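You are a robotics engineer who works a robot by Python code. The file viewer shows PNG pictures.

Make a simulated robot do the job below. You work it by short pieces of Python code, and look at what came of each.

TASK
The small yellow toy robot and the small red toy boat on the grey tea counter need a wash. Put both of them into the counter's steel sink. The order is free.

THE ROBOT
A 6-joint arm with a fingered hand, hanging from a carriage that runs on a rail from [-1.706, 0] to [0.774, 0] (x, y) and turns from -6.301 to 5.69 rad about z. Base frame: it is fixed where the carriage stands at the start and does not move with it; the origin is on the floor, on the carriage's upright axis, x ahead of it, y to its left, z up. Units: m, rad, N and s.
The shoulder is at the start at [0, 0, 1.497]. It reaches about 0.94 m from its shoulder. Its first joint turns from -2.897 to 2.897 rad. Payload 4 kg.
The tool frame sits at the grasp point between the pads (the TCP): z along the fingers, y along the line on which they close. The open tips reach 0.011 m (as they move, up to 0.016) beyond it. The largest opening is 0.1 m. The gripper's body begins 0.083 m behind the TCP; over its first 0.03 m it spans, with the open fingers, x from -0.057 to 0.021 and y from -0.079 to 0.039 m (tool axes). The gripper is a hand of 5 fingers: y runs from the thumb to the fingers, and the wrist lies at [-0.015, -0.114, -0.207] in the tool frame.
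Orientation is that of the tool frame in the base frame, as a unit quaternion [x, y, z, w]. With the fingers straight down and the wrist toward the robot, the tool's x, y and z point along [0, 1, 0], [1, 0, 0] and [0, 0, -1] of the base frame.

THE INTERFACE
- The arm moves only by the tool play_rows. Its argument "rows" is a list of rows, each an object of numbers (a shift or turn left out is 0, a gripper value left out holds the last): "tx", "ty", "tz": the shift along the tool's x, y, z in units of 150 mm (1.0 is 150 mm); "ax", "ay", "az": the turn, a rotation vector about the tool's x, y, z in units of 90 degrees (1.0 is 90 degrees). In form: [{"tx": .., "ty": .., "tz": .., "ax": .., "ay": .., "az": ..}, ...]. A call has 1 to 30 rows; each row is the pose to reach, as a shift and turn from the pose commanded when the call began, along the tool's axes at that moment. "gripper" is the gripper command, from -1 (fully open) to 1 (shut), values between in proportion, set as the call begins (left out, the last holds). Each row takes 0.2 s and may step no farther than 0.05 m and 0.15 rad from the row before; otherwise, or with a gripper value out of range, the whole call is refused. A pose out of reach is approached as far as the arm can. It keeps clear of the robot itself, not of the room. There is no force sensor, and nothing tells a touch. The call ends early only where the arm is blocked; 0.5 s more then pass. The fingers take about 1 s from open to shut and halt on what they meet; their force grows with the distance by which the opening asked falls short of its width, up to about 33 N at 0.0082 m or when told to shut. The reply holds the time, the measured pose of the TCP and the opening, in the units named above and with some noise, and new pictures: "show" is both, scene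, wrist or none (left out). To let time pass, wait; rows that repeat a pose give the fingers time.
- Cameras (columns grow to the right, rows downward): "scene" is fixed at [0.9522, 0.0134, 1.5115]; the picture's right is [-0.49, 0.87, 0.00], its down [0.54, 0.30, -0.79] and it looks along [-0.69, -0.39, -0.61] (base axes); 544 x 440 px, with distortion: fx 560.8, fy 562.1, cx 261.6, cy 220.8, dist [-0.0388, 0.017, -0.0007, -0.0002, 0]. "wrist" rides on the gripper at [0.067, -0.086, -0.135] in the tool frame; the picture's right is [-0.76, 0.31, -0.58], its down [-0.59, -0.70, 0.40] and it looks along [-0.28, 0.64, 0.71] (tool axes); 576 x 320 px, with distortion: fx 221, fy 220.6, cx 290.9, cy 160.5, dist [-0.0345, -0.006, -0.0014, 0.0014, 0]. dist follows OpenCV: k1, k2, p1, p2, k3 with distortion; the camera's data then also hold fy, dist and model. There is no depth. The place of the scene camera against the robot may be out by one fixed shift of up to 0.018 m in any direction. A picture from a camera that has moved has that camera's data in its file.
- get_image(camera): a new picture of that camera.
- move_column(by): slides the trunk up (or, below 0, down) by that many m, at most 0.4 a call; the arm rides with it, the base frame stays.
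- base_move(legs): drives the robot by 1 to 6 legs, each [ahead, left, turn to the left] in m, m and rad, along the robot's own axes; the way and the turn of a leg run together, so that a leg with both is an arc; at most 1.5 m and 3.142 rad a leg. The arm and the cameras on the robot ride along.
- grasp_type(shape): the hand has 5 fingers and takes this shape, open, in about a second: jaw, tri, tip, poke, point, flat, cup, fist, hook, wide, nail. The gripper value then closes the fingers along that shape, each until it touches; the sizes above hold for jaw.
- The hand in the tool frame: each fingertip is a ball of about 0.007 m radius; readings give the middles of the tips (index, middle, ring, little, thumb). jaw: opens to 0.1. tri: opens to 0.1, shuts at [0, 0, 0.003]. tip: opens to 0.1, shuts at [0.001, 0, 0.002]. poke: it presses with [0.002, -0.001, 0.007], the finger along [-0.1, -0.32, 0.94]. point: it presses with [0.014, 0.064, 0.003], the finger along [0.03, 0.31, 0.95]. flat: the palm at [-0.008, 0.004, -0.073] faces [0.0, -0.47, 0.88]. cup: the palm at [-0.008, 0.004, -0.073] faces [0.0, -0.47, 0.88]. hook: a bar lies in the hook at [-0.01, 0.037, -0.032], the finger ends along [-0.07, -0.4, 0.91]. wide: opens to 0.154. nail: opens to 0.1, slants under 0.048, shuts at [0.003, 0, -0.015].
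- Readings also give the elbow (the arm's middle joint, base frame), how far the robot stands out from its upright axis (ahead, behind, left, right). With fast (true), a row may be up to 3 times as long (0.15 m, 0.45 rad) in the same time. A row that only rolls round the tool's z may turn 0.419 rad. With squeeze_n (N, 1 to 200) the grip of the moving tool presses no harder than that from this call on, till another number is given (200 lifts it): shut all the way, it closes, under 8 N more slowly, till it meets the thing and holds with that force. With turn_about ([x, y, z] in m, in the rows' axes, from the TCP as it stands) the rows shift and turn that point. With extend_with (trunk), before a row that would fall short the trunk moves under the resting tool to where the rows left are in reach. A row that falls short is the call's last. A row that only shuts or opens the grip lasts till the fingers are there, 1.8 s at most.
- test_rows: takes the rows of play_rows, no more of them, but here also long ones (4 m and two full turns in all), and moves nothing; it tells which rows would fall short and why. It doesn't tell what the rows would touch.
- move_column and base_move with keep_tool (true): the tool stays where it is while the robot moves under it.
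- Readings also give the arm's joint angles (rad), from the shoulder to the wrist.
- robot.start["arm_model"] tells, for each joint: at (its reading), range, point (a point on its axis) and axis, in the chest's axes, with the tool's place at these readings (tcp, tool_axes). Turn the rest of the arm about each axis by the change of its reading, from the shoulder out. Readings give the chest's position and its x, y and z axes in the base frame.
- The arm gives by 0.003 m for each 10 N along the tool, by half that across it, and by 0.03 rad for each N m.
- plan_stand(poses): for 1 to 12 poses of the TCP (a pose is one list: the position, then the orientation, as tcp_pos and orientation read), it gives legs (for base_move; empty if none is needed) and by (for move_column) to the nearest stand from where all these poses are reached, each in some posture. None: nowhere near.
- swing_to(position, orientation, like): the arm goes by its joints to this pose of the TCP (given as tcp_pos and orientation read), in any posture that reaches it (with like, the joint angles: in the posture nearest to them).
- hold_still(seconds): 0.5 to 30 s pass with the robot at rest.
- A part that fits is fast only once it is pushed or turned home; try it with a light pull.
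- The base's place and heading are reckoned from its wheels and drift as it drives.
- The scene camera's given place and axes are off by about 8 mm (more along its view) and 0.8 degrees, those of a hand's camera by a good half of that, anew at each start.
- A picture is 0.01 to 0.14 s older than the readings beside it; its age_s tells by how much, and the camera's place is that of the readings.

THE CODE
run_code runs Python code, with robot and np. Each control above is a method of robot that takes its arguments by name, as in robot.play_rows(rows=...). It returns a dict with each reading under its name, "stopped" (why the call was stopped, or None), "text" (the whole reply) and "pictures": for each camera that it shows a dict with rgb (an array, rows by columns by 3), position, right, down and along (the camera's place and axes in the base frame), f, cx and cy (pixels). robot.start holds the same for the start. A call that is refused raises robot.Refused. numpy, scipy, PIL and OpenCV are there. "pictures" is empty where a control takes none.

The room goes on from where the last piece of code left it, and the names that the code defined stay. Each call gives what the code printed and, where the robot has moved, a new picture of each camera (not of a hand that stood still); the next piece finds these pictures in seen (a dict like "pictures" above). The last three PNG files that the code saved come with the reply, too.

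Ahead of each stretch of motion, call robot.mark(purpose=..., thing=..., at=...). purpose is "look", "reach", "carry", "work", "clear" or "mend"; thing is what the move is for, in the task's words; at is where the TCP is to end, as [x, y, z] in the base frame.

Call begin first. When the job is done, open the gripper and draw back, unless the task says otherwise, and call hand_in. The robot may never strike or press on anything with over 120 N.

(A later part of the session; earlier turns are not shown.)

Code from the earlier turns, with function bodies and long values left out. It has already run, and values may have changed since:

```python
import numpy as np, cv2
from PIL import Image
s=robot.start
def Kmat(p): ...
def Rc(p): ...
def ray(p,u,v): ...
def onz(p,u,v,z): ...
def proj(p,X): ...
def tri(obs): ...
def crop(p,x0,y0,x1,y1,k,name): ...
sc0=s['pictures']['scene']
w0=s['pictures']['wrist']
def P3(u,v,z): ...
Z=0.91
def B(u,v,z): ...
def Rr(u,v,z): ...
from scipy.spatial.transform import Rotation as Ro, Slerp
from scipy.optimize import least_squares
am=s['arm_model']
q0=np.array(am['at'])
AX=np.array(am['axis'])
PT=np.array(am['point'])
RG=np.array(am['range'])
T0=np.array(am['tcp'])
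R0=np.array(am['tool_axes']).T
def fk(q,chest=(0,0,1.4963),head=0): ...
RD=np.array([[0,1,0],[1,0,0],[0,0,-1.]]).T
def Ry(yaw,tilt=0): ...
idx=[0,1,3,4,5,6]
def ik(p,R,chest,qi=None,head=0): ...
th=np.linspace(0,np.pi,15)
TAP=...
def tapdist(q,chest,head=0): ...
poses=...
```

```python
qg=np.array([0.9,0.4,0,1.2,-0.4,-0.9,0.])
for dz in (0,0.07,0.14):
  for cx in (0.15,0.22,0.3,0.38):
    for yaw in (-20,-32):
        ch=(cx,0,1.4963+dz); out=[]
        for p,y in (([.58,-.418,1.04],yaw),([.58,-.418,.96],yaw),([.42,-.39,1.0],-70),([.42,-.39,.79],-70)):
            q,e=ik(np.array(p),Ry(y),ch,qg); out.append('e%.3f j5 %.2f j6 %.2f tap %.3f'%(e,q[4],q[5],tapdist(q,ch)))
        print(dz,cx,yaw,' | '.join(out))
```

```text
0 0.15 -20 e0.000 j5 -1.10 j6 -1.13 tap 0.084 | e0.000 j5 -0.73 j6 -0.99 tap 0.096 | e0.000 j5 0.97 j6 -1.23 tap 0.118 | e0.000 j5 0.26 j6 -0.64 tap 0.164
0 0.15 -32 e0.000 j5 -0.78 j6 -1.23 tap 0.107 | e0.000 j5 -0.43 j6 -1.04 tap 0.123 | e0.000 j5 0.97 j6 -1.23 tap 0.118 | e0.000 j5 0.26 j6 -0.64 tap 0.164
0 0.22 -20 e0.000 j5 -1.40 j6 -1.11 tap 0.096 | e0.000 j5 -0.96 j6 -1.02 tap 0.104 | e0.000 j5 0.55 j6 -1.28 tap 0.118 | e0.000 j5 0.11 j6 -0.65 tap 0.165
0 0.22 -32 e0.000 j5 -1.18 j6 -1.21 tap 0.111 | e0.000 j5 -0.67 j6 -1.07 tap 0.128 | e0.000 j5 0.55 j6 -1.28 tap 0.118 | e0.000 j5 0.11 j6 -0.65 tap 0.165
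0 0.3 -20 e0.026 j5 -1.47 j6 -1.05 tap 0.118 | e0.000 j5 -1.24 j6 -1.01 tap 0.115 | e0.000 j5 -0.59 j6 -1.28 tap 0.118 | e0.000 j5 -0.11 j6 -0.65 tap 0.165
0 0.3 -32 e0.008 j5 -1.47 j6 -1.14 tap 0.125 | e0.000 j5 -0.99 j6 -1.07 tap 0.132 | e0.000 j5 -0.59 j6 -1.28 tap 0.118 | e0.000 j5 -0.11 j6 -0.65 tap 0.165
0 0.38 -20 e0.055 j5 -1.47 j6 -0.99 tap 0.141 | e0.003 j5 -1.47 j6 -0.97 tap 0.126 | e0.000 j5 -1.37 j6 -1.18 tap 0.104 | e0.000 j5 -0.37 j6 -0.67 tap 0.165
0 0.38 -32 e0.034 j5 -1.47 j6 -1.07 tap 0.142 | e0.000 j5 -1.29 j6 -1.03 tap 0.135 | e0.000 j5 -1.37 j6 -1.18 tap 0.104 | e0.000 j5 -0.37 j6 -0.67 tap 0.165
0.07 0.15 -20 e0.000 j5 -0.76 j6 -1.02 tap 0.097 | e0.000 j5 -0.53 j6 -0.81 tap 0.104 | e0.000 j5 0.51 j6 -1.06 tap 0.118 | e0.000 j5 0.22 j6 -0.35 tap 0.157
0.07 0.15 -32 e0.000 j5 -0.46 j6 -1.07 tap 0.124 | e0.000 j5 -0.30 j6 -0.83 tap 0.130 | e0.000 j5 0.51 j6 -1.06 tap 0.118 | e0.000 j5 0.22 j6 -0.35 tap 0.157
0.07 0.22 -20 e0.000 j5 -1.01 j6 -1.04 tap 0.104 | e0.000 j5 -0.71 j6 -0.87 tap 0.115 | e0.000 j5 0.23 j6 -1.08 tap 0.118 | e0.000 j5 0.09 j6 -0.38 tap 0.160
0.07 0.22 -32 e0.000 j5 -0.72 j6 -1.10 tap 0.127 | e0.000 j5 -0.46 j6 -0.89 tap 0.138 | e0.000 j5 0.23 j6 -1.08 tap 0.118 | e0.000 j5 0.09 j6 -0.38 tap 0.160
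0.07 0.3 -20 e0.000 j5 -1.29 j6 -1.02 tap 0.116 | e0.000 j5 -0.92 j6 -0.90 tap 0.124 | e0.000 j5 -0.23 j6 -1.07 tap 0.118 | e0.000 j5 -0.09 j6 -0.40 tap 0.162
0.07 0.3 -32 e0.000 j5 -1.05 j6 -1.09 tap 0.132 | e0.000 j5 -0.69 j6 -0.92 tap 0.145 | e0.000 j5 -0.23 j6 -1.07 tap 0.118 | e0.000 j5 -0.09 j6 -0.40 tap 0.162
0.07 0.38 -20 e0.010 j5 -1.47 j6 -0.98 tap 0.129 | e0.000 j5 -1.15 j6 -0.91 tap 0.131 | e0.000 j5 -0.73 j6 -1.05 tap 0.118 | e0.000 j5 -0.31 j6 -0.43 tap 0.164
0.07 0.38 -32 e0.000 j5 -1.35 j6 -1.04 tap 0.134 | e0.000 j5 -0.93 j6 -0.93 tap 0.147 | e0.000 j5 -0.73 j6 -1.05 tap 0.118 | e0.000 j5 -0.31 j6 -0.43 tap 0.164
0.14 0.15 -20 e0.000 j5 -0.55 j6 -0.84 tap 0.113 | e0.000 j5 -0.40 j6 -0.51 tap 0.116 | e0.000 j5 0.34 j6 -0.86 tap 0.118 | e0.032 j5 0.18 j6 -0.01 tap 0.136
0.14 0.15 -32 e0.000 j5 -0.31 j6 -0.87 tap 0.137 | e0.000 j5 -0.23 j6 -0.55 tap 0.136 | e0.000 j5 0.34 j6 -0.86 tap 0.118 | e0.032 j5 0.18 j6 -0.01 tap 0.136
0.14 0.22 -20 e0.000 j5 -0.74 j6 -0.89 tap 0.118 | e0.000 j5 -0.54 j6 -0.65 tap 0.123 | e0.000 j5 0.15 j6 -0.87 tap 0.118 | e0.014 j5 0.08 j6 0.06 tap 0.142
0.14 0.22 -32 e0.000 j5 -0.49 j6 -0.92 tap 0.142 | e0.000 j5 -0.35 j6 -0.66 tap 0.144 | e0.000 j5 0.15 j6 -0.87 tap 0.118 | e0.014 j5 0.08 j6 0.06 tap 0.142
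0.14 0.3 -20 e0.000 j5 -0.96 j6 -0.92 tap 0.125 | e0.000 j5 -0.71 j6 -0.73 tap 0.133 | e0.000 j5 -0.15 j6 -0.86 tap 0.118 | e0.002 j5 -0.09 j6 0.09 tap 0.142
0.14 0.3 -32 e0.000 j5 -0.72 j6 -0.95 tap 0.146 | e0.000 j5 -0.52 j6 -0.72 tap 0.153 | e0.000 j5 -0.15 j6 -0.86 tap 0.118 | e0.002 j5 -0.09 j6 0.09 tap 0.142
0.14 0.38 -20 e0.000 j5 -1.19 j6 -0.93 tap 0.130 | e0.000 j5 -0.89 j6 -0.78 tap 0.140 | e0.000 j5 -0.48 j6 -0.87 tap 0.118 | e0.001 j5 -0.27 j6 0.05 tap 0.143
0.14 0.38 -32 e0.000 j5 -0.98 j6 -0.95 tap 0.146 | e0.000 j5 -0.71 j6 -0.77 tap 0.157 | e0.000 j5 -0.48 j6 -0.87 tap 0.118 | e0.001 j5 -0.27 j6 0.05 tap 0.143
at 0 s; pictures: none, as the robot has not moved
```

```python
def poseof(r): return np.array(r['tcp_pos']),Ro.from_quat(r['orientation']).as_matrix()
cmd=[np.array([0.5385,0.0443,1.1485]),RD.copy()]
def mkrows(path):
    pc,Rc_=cmd; rows=[]
    for p,R in path:
        t=Rc_.T@(np.array(p)-pc)/0.15; a=Ro.from_matrix(Rc_.T@R).as_rotvec()/(np.pi/2)
        rows.append(dict(tx=float(t[0]),ty=float(t[1]),tz=float(t[2]),ax=float(a[0]),ay=float(a[1]),az=float(a[2])))
    return rows
def ease(n):
    u=np.arange(1,n+1)/n; return 0.35*u+0.65*(0.5-0.5*np.cos(np.pi*u))
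def steps(path):
    P=[cmd]+list(path)
    return max(np.linalg.norm(P[i+1][0]-P[i][0]) for i in range(len(path))),max(Ro.from_matrix(P[i][1].T@P[i+1][1]).magnitude() for i in range(len(path)))
def grip(w): return float(np.clip(1-2*w/0.1,-1,1))
log=[]
def play(path,**kw):
    global last
    r=robot.play_rows(rows=mkrows(path),**kw); cmd[0]=np.array(path[-1][0],float); cmd[1]=path[-1][1].copy(); last=r; log.append(r)
    p,R=poseof(r); print(r['text']); print('err',p-cmd[0],Ro.from_matrix(R@cmd[1].T).as_rotvec()); return r
ch=(0,0,1.4963)
pB=np.array([0.583,-0.222,1.01]); RB=Ry(-7)
qB,e=ik(pB,RB,ch,np.array([0.55,0.5,0,1.3,-0.7,-1.1,0.3])); print(qB,e)
path=[]
for u in ease(10):
    a,b,_=fk(q0+(qB-q0)*u,ch); path.append((a,b)); print(a,np.degrees(Ro.from_matrix(b@RD.T).as_rotvec()))
print(steps(path))
print(robot.test_rows(rows=mkrows(path))['text'])
```

```text
[ 0.5281  0.4693  0.      1.3297 -0.586  -1.1267  0.2093] 2.4249259345533143e-15
[0.5456 0.0301 1.1421] [-0.5468 -0.0636 -0.5432]
[0.5572 0.008  1.1318] [-1.3292 -0.1199 -1.3637]
[ 0.57   -0.0215  1.1177] [-2.1455 -0.1235 -2.3211]
[ 0.5816 -0.0565  1.1006] [-2.7732 -0.055  -3.2932]
[ 0.5898 -0.094   1.0815] [-3.0269  0.0626 -4.1963]
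[ 0.5935 -0.1308  1.0621] [-2.8254  0.1728 -4.9951]
[ 0.5931 -0.1637  1.0439] [-2.2255  0.22   -5.6846]
[ 0.5901 -0.1906  1.0286] [-1.4031  0.1839 -6.2621]
[ 0.5861 -0.2102  1.0171] [-0.5906  0.092  -6.71  ]
[ 0.583 -0.222  1.01 ] [ 0.  0. -7.]
(np.float64(0.042870342868479204), 0.021957328428325276)
every row is in reach
fingertips at the last pose, as now bent (base frame): [[0.637, -0.223, 1.011], [0.637, -0.24, 1.007], [0.635, -0.257, 1.011], [0.629, -0.272, 1.032], [0.524, -0.215, 1.008]]
at 0 s; pictures: scene, wrist
```

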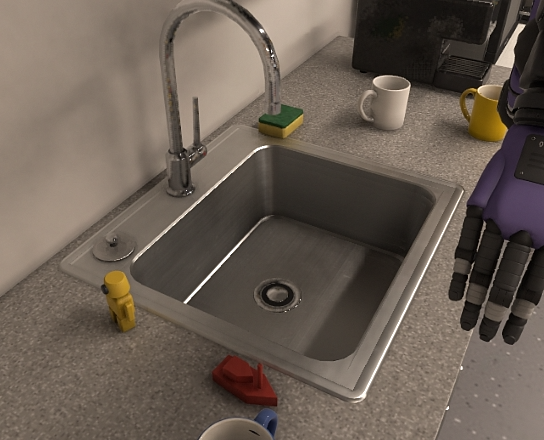

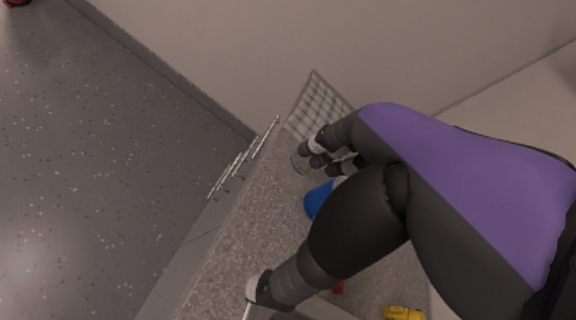

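```python
robot.mark(purpose='reach',thing='small red toy boat',at=[0.583,-0.222,0.922])
r=play(path,gripper=grip(0.068))
```

```text
t: 2.8
tcp_pos: [0.5837, -0.2233, 1.0127]
orientation: [0.748, 0.664, -0.001, 0.002]
grip_width: 0.068
shape: jaw
fingertips: [[0.006, 0.0413, 0.0038], [-0.0108, 0.0415, 0.004], [-0.0266, 0.0417, 0.0009], [-0.0431, 0.0418, -0.0152], [0.0, -0.0423, 0.003]]
joint angles: [0.529, 0.469, 0.0, 1.328, -0.583, -1.124, 0.202]
elbow: [0.1731, -0.0988, 1.1843]
joints allow a turn about the tool's z of: [0.175, -0.873]
trunk travel left (down, up): [-0.45, 0.15]
robot x, y, heading: [-0.0027, -0.0013, 0.002]
stands out: [0.65, 0.097, 0.097, 0.288]
chest position: [0.0002, -0.0002, 1.4976]
chest axes: [[1.0, 0.0, 0.0001], [0.0, 1.0, 0.0], [-0.0001, 0.0, 1.0]]
err [ 0.0007 -0.0013  0.0027] [-0.0043 -0.0012  0.0033]
at 3 s; pictures: scene, wrist
```

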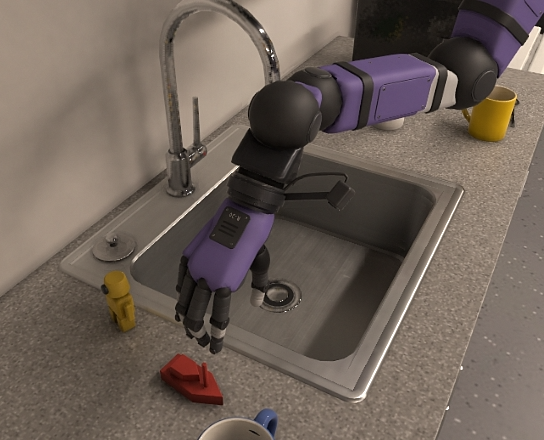

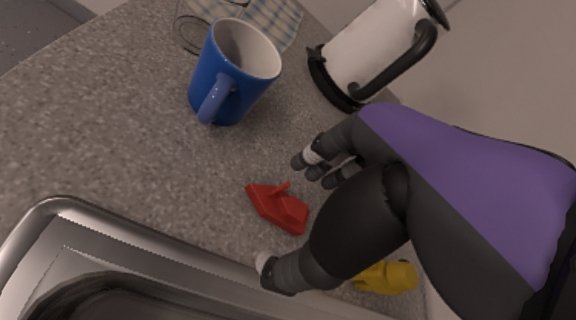

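```python
sc1=seen['scene']; w1=seen['wrist']; r1=last
def redmask(p):
    a=p['rgb'].astype(int); return (a[...,0]>1.8*a[...,1])&(a[...,0]>1.8*a[...,2])&(a[...,0]>35)
def cen(m):
    n,l,st,c=cv2.connectedComponentsWithStats(m.astype(np.uint8)); i=1+np.argmax(st[1:,4]); return c[i],st[i]
print(cen(redmask(sc0)),cen(redmask(sc1)))
g=robot.get_image(camera='scene'); print(g['text']); print(cen(redmask(g['pictures']['scene'])))
crop(sc1,150,330,240,415,14,'b.png')
crop(w1,235,165,325,245,14,'wb.png')
Image.fromarray(w1['rgb']).resize((1728,960),Image.LANCZOS).save('wrist.png')
```

```text
(array([244.5561, 381.1468]), array([ 212,  355,   65,   51, 1969], dtype=int32)) (array([191.5932, 380.1503]), array([ 160,  354,   63,   51, 1910], dtype=int32))
taken
(array([167.2588, 379.4696]), array([ 136,  353,   62,   51, 1878], dtype=int32))
at 3 s; pictures: b.png, wb.png, wrist.png
```

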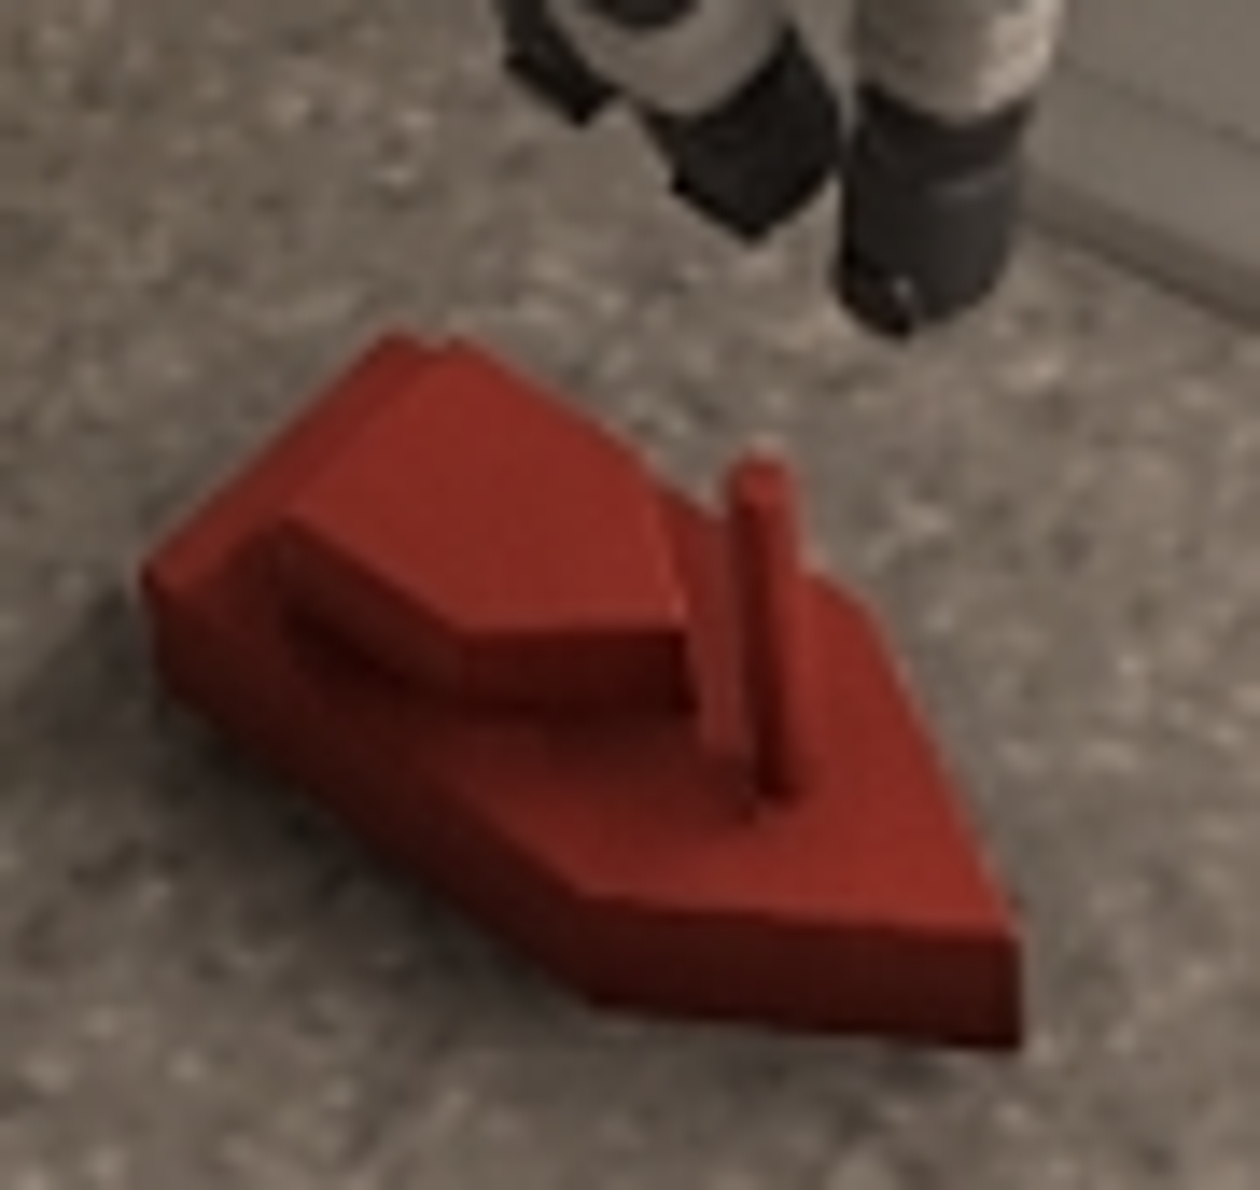

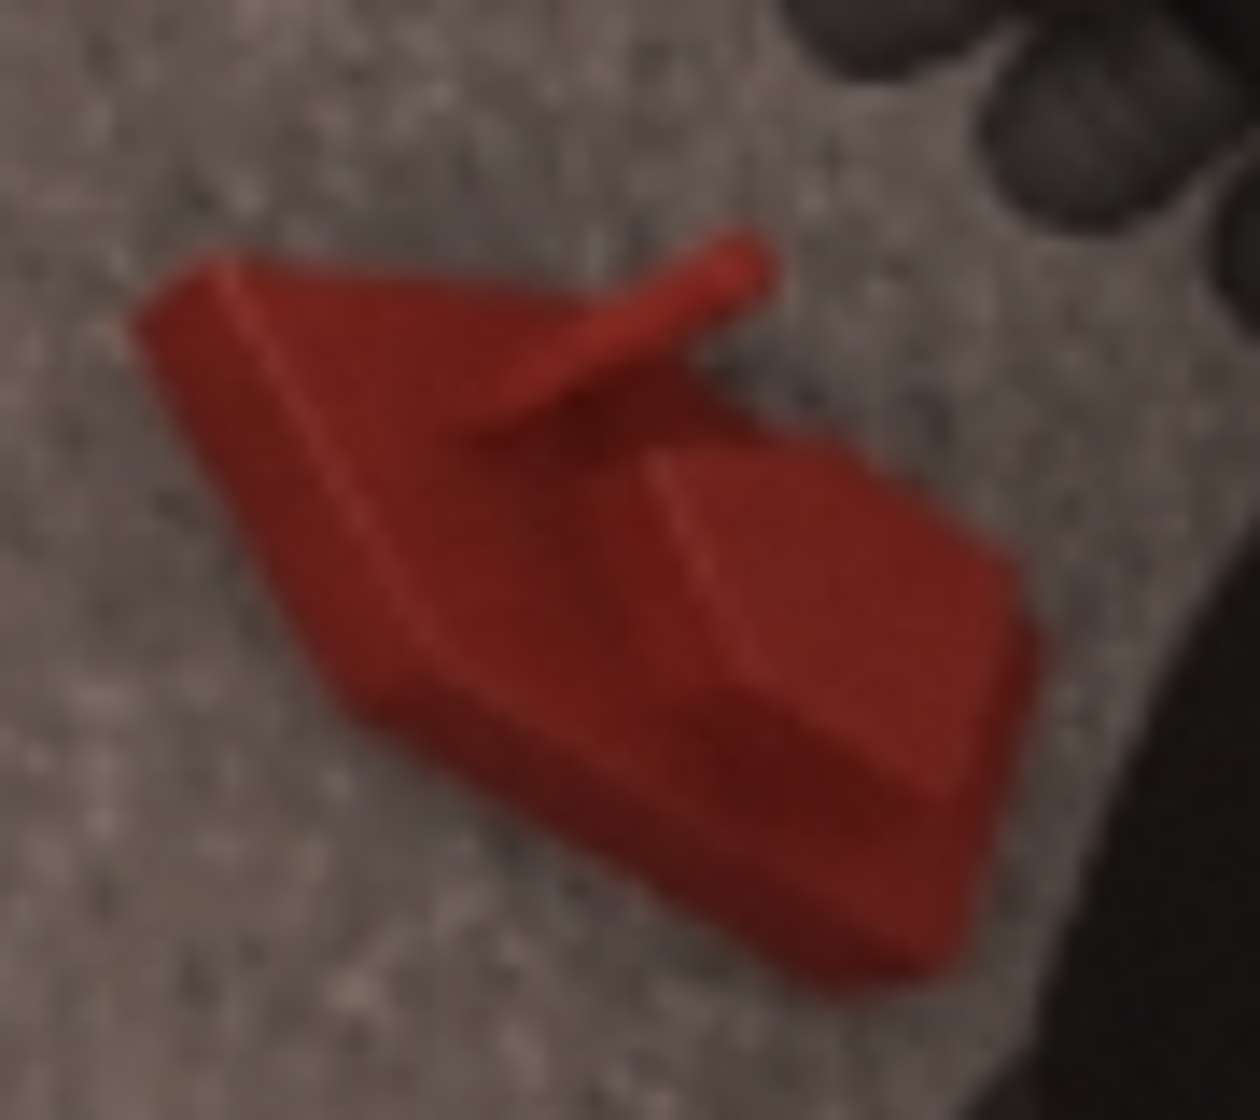

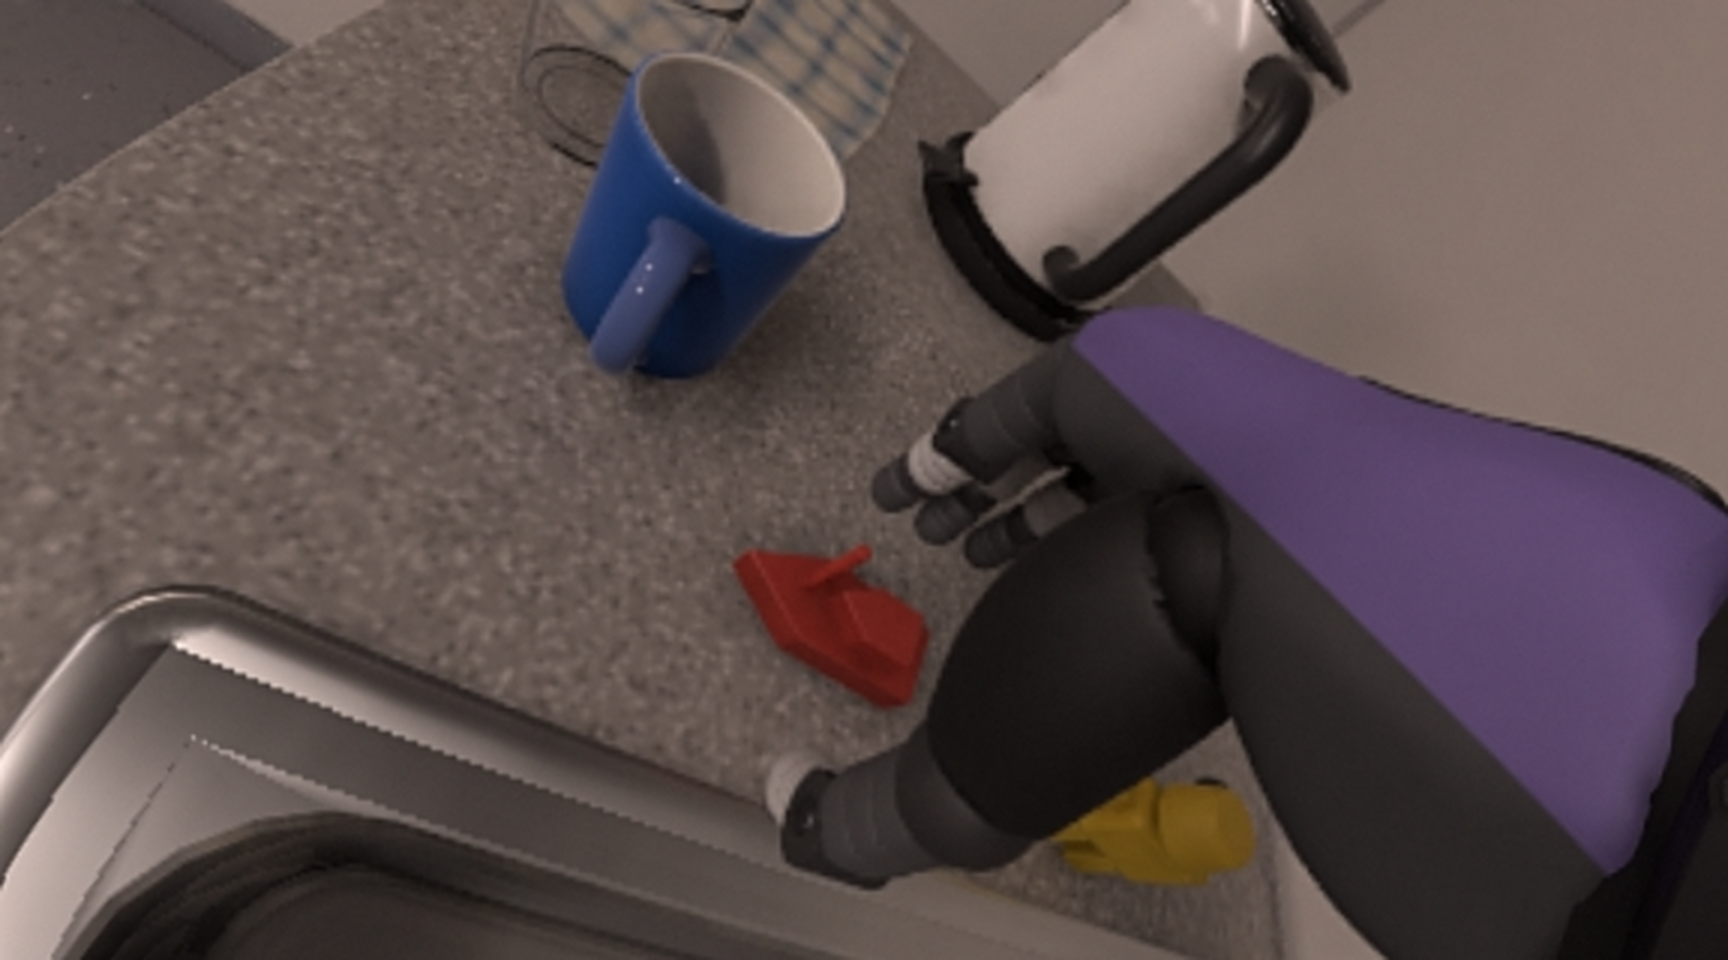

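```python
import time
for i in range(4):
    g=robot.get_image(camera='scene'); print(g.get('t'),cen(redmask(g['pictures']['scene']))); time.sleep(0.3)
sc2=g['pictures']['scene']; w2=robot.get_image(camera='wrist')['pictures']['wrist']
print(cen(redmask(w2)))
Image.fromarray(sc2['rgb']).resize((1632,1320),Image.LANCZOS).save('scene.png')
Image.fromarray(w2['rgb']).resize((1728,960),Image.LANCZOS).save('wrist.png')
```

```text
None (array([167.3453, 379.4701]), array([ 137,  353,   61,   51, 1874], dtype=int32))
None (array([167.2524, 379.4233]), array([ 137,  353,   61,   51, 1878], dtype=int32))
None (array([167.3275, 379.4635]), array([ 137,  353,   61,   51, 1875], dtype=int32))
None (array([167.3307, 379.4432]), array([ 137,  353,   61,   51, 1875], dtype=int32))
(array([295.3641, 203.9084]), array([ 266,  182,   58,   50, 1637], dtype=int32))
at 3 s; pictures: scene.png, wrist.png
```

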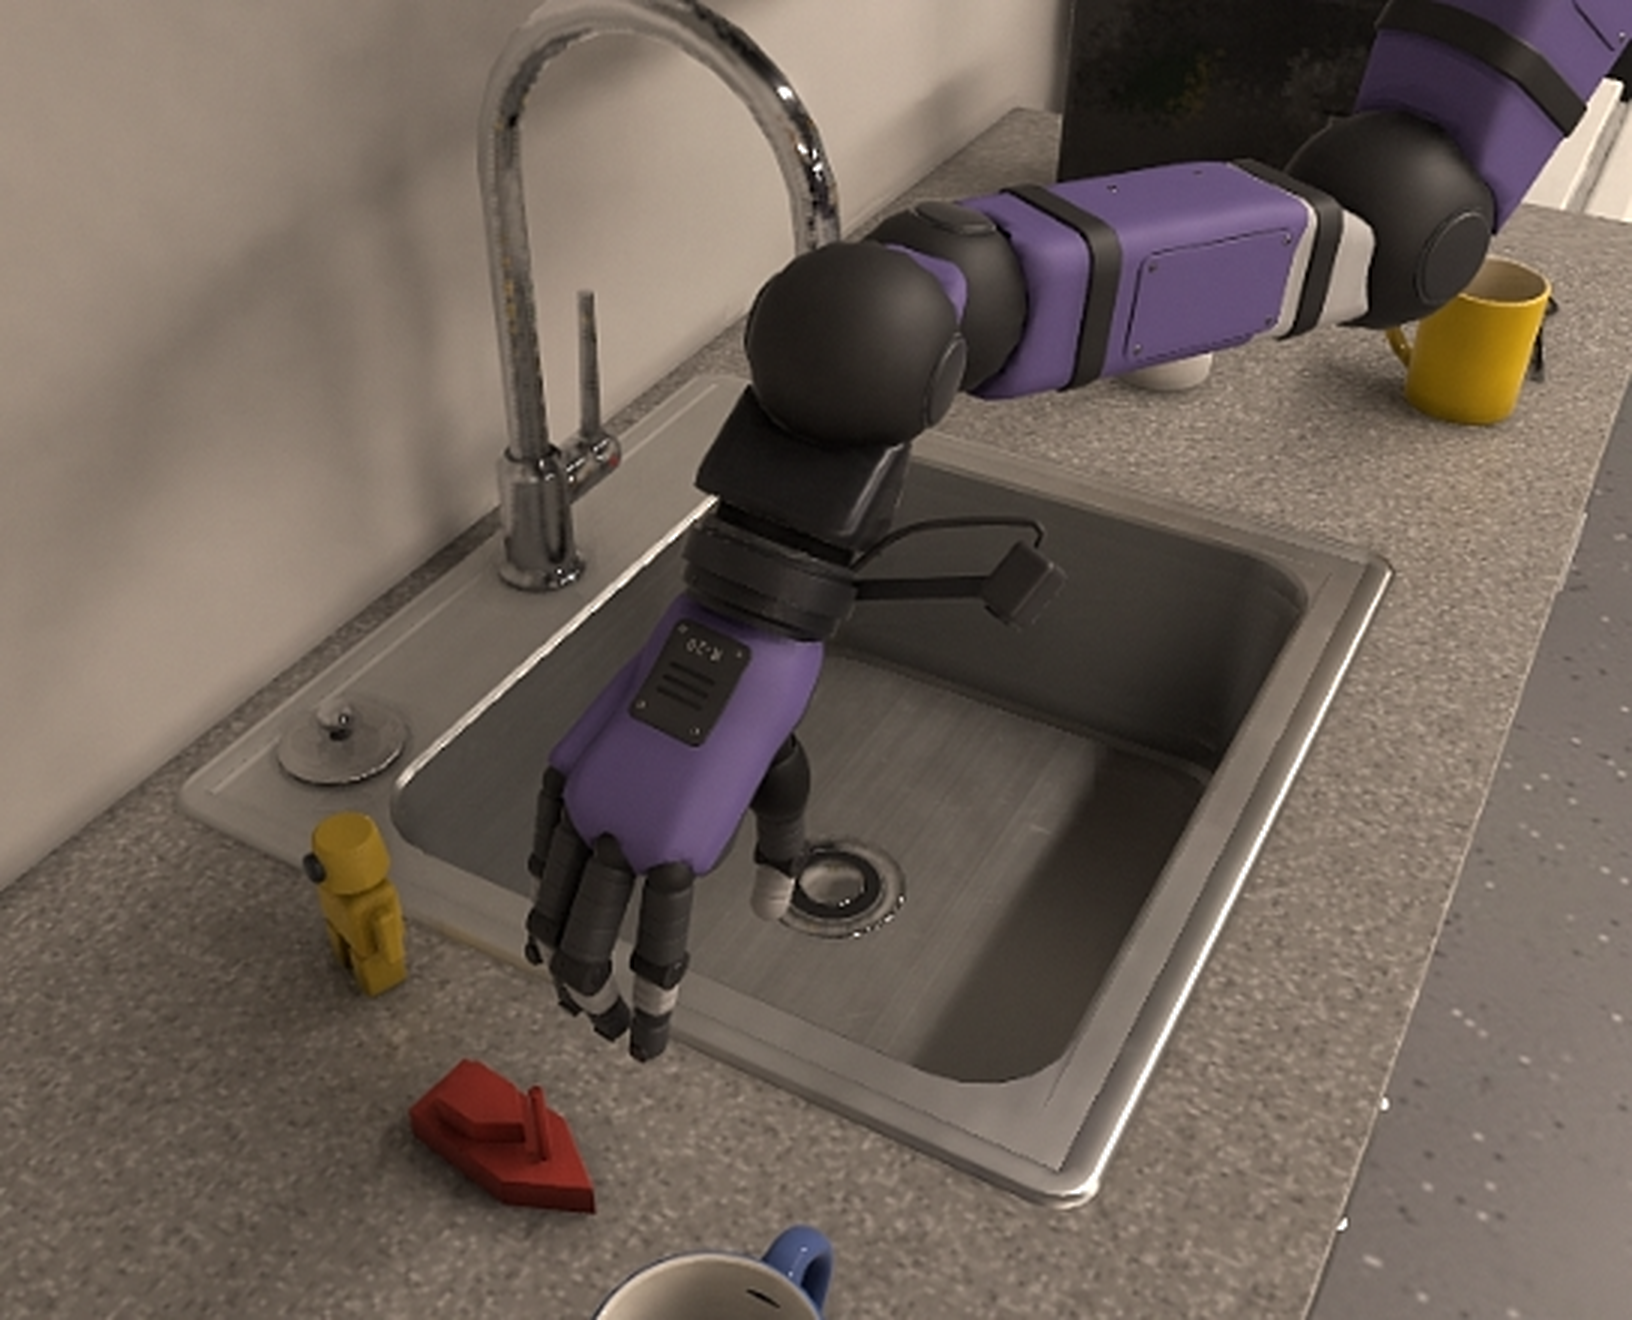

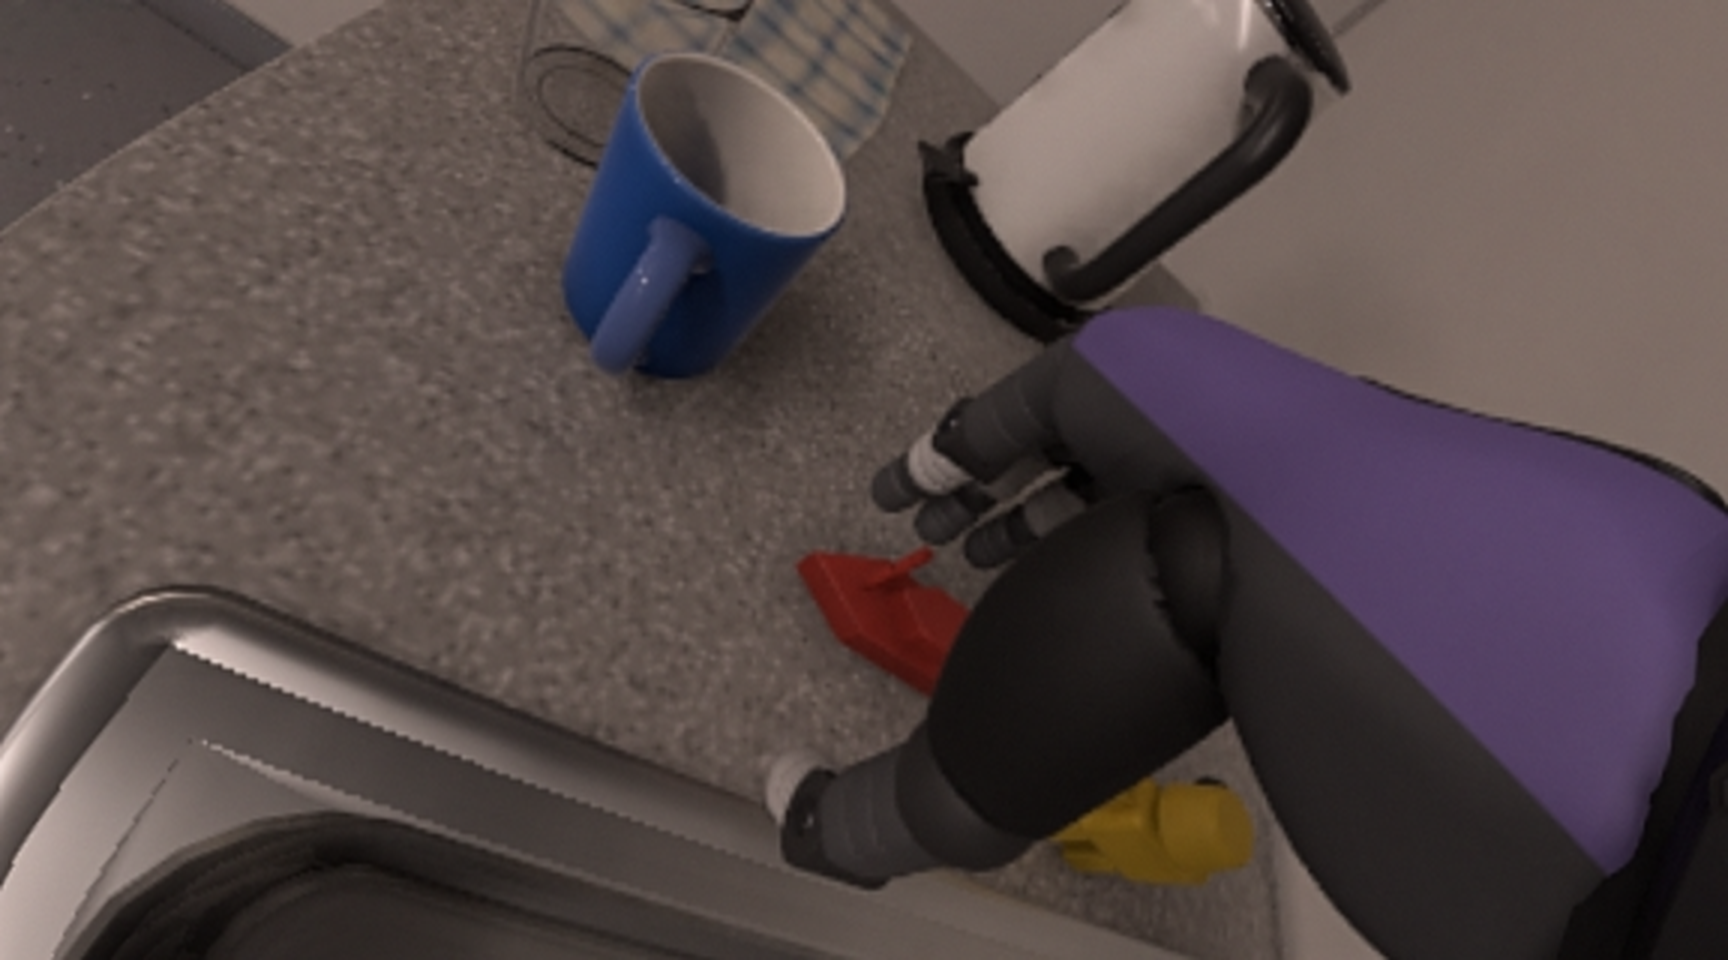

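```python
crop(sc2,130,290,280,410,10,'b.png')
crop(w2,245,140,345,280,10,'wb.png')
crop(w2,340,245,430,305,14,'wr.png')
def tips(r):
    p,R=poseof(r); return np.array([p+R@np.array(t) for t in r['fingertips']])
print(tips(r1)); print((proj(sc2,tips(r1))-[130,290]+.5)*10); print((proj(w2,tips(r1))-[245,140]+.5)*10)
```

```text
[[ 0.6254 -0.2223  1.0089]
 [ 0.6236 -0.239   1.0088]
 [ 0.622  -0.2547  1.012 ]
 [ 0.6201 -0.271   1.0281]
 [ 0.5417 -0.2183  1.0096]]
[[ 906.9636  673.1106]
 [ 790.7207  604.6254]
 [ 681.9744  522.8754]
 [ 561.9717  362.8592]
 [1305.2996  199.0054]]
[[ 516.9034  242.2473]
 [ 653.3761  347.6071]
 [ 799.4361  430.3098]
 [1052.0139  472.3134]
 [ 229.3056 1183.475 ]]
at 3 s; pictures: b.png, wb.png, wr.png
```

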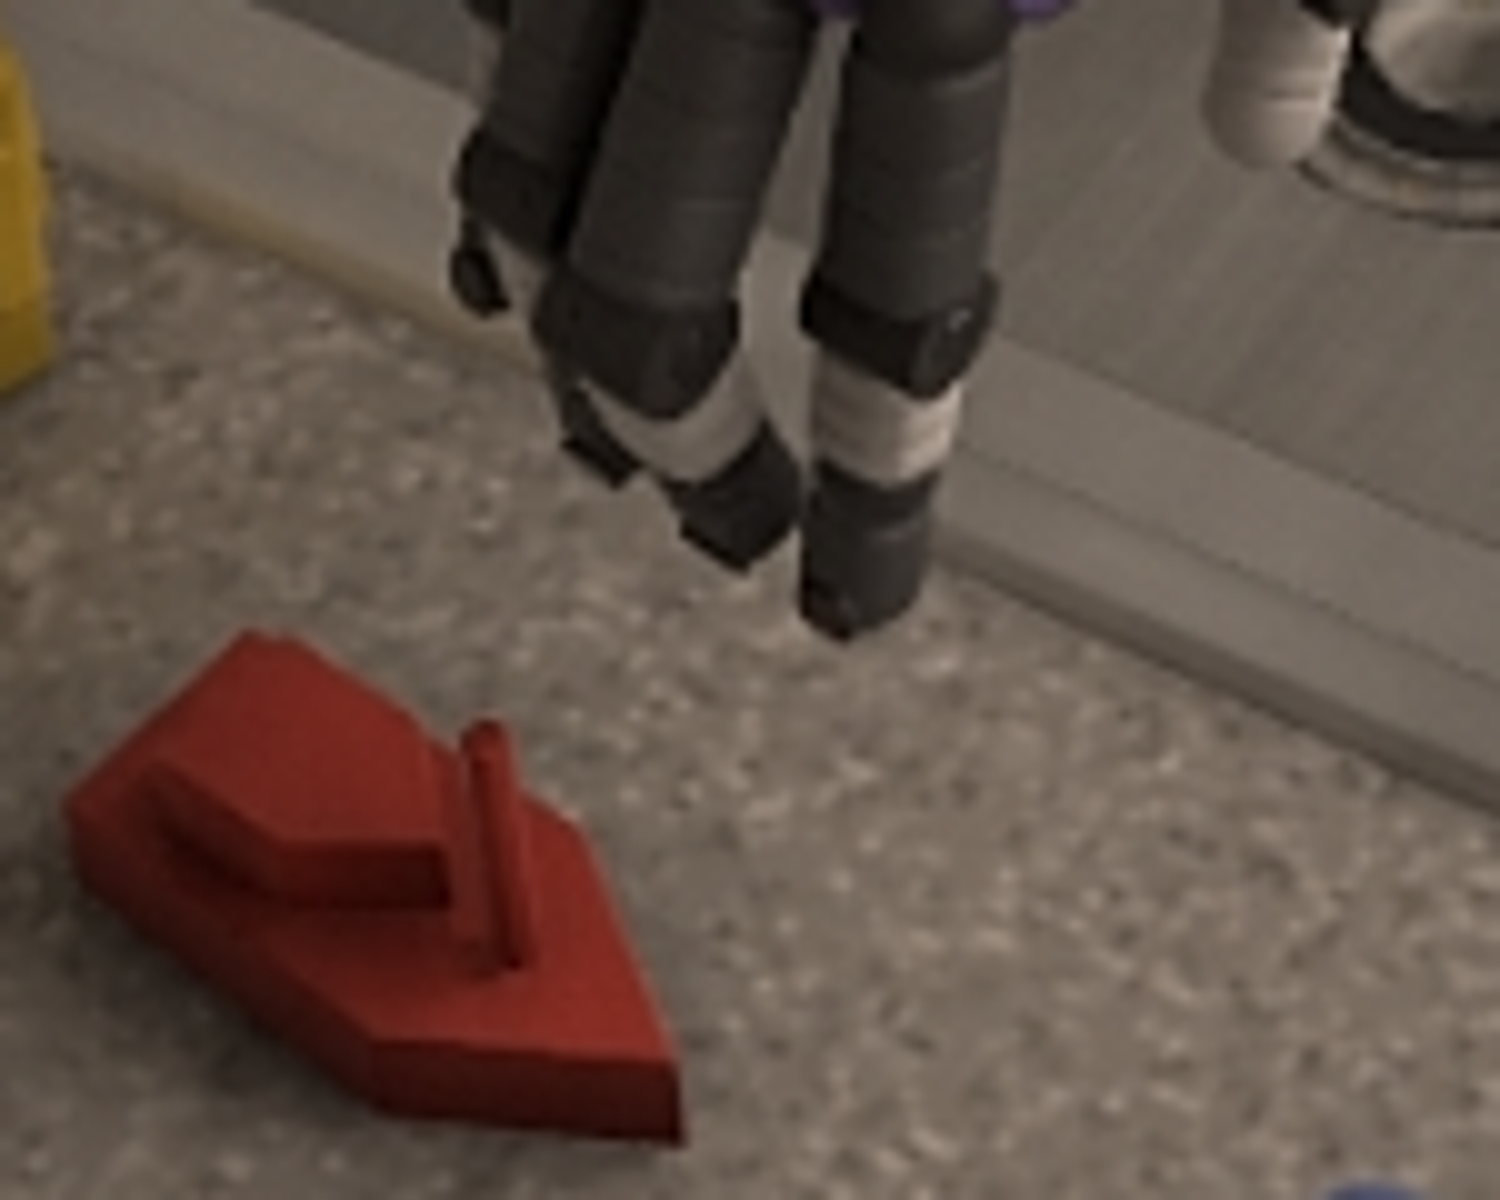

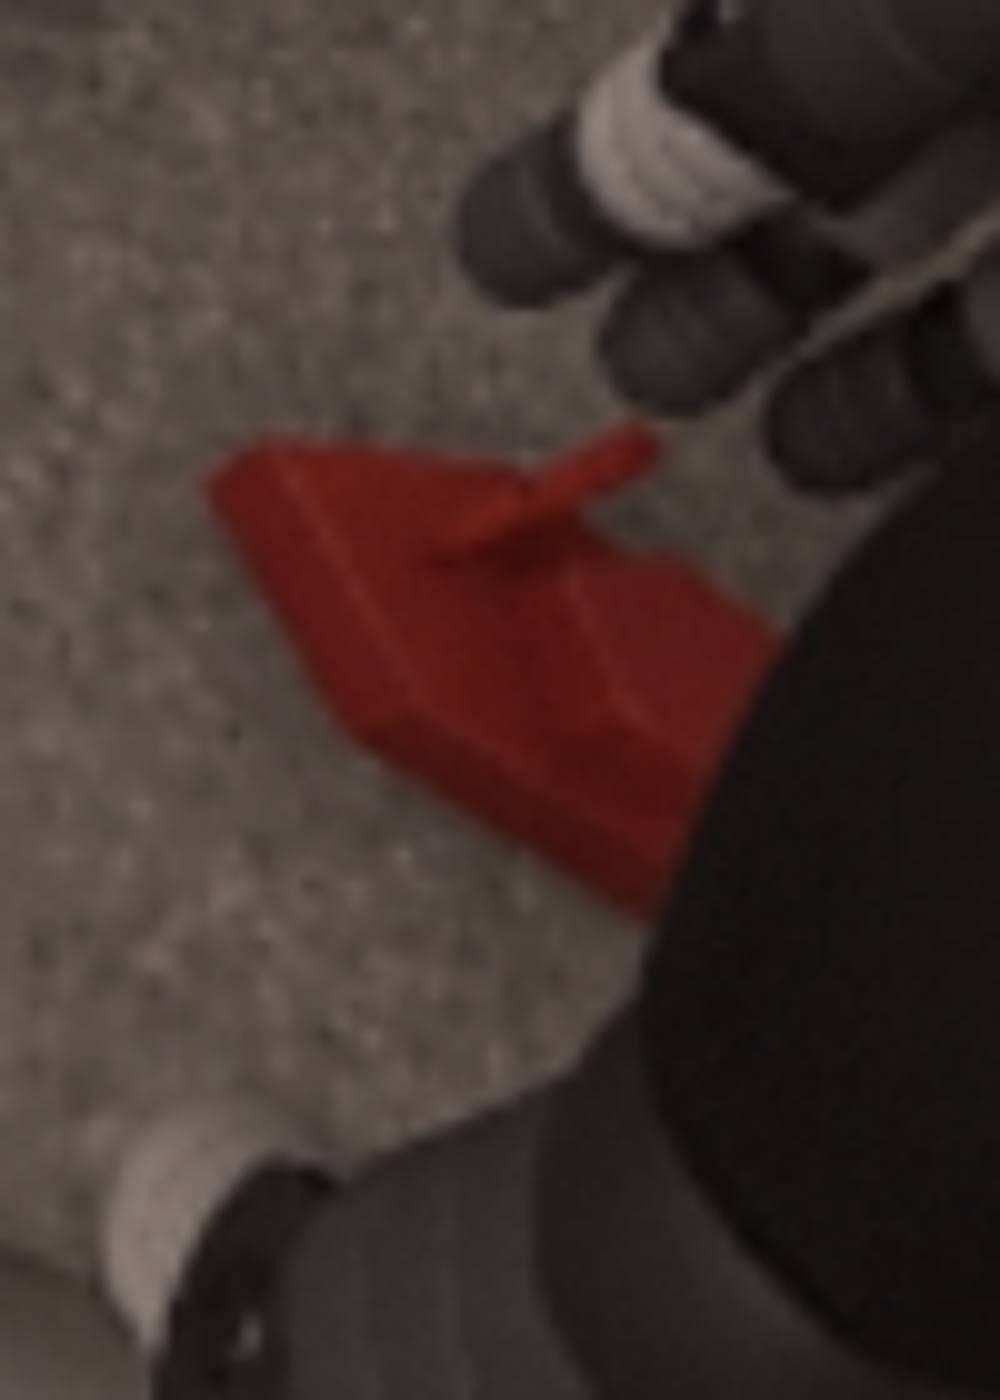

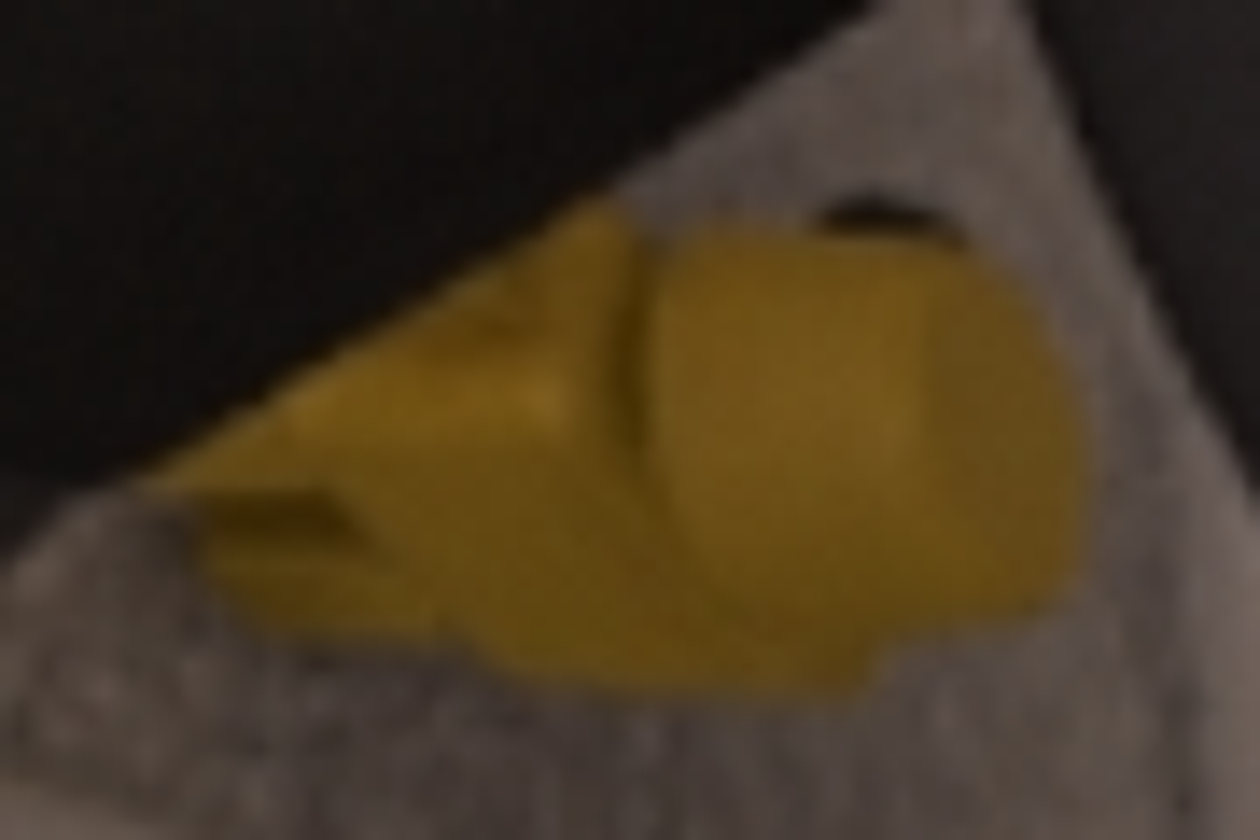

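```python
def cp(x0,y0,k): return lambda u,v:(x0+(u+.5)/k-.5,y0+(v+.5)/k-.5)
S=cp(130,290,10); W=cp(245,140,10); X3=cp(0,0,3); WR=cp(340,245,14); SR=cp(90,260,14)
def adj(p,x,kind):
    q=dict(p); R=Rc(p); d=x[:6] if kind=='s' else x[6:12]
    R2=R@Ro.from_rotvec(d[3:]).as_matrix()
    q['position']=np.array(p['position'])+R@d[:3]; q['right'],q['down'],q['along']=R2.T; return q
t0=tips(s); t1=tips(r1)
known=[('s',sc2,t1[0],S(862,565),1.5),('s',sc2,t1[4],S(1268,100),1.0),
 ('w',w2,t1[0],W(528,235),1.),('w',w2,t1[1],W(672,345),1.),('w',w2,t1[2],W(835,422),1.),
 ('s',sc0,t0[0],X3(1532,1005),2),('s',sc0,t0[1],X3(1462,998),2),('s',sc0,t0[2],X3(1405,965),2),('s',sc0,t0[3],X3(1367,877),2)]
feat=dict(bowb=[('s',sc2,S(685,1142)),('w',w2,W(203,488))],bowt=[('s',sc2,S(678,1063)),('w',w2,W(270,438))],
 mast=[('s',sc2,S(486,738)),('w',w2,W(638,448))],cab=[('s',sc2,S(443,848)),('w',w2,W(565,565))],port=[('s',sc2,S(578,822)),('w',w2,W(420,705))],
 head=[('s',sc0,SR(345,245)),('w',w2,WR(1005,425)),('w',w0,(423,315.5))],
 corner=[('s',sc2,X3(1062,1170)),('w',w2,X3(176,643))])
def solve():
    names=list(feat); X0=np.array([tri([(p,*uv) for k,p,uv in feat[n]])[0] for n in names])
    def f(x):
        res=list(x[:3]/0.012)+list(x[3:6]/0.012)+list(x[6:9]/0.004)+list(x[9:12]/0.008)
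        for k,p,X,uv,sg in known: res+=list((proj(adj(p,x,k),X)[0]-uv)/sg)
        for i,n in enumerate(names):
            for k,p,uv in feat[n]: res+=list((proj(adj(p,x,k),x[12+3*i:15+3*i])[0]-uv)/0.8)
        return np.array(res)
    r=least_squares(f,np.r_[np.zeros(12),X0.ravel()],x_scale=0.01)
    print('cost',r.cost,'cams',r.x[:12]); print(np.round(r.fun,1))
    C=np.linalg.inv(r.jac.T@r.jac); sd=np.sqrt(np.diag(C))
    for i,n in enumerate(names): print(n,r.x[12+3*i:15+3*i],'sd',sd[12+3*i:15+3*i],'raw',X0[i])
    return r.x[:12],{n:r.x[12+3*i:15+3*i] for i,n in enumerate(names)}
cal,F=solve()
sa=adj(sc2,cal,'s'); wa=adj(w2,cal,'w'); Z=F['bowb'][2]; zd=F['bowt'][2]
print('deck',[onz(sa,*S(u,v),zd) for u,v in ((678,1063),(578,822),(372,1040),(62,808),(250,630))])
print('bottom',onz(sa,*S(380,1108),Z),onz(wa,*W(352,742),Z))
print('edge',onz(sa,*X3(1305,1318),Z),onz(sa,*X3(1415,1000),Z),onz(sa,*X3(1630,345),Z),onz(wa,*X3(0,235),Z),onz(wa,*X3(385,0),Z),onz(adj(w0,cal,'w'),*X3(515,955),Z),onz(adj(w0,cal,'w'),*X3(845,385),Z))
print('kettle',onz(wa,*X3(1040,338),Z),onz(wa,*X3(950,260),Z),'mug',onz(wa,*X3(690,378),Z),onz(wa,*X3(570,310),Z))
```

```text
cost 10.294882937316546 cams [ 0.0054  0.0145  0.0027  0.0022 -0.0001  0.0014 -0.0015 -0.0018  0.0054
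 -0.0128  0.0013  0.0083]
[ 0.4  1.2  0.2  0.2 -0.   0.1 -0.4 -0.4  1.4 -1.6  0.2  1.  -0.3 -0.2
 -0.6 -0.5  0.4 -0.1  0.  -0.4 -1.3  0.2 -0.2 -0.1 -0.  -0.5 -0.2  0.2
  0.2  0.8  0.4  0.3  0.5  0.1  0.3  0.2  0.4  0.1  0.4  0.4  0.5  0.2
 -0.1 -0.1 -0.1 -0.   0.8  0.7  1.   0.3 -0.4 -1.2 -1.  -1.1  0.2  1.3
 -0.6  0.1 -0.3 -0. ]
bowb [ 0.6442 -0.2409  0.9097] sd [0.0012 0.0013 0.0021] raw [ 0.6414 -0.2433  0.9191]
bowt [ 0.6448 -0.2401  0.9272] sd [0.0011 0.0012 0.0019] raw [ 0.642  -0.2426  0.9363]
mast [ 0.6415 -0.2656  0.9683] sd [0.0011 0.0012 0.0016] raw [ 0.6391 -0.2686  0.9766]
cab [ 0.6407 -0.2763  0.9406] sd [0.0011 0.0013 0.0018] raw [ 0.6385 -0.279   0.9492]
port [ 0.622  -0.27    0.9271] sd [0.0011 0.0014 0.002 ] raw [ 0.6197 -0.2726  0.936 ]
head [ 0.5843 -0.407   0.9959] sd [0.0013 0.0025 0.0021] raw [ 0.5863 -0.409   1.0029]
corner [ 0.5368 -0.0838  0.9138] sd [0.0014 0.0013 0.0029] raw [ 0.5332 -0.0884  0.9266]
deck [array([ 0.6447, -0.2404,  0.9272]), array([ 0.6218, -0.271 ,  0.9272]), array([ 0.66  , -0.2742,  0.9272]), array([ 0.6516, -0.3283,  0.9272]), array([ 0.6178, -0.325 ,  0.9272])]
bottom [ 0.6584 -0.2765  0.9097] [ 0.6217 -0.2704  0.9097]
edge [0.5514 0.0229 0.9097] [0.3703 0.0232 0.9097] [-0.3705  0.021   0.9097] [0.6129 0.0246 0.9097] [0.7915 0.0232 0.9097] [0.4377 0.0309 0.9097] [0.8496 0.0182 0.9097]
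kettle [ 0.9072 -0.3689  0.9097] [ 0.9119 -0.2797  0.9097] mug [ 0.7017 -0.166   0.9097] [ 0.6991 -0.1117  0.9097]
at 3 s; pictures: none, as the robot has not moved
```

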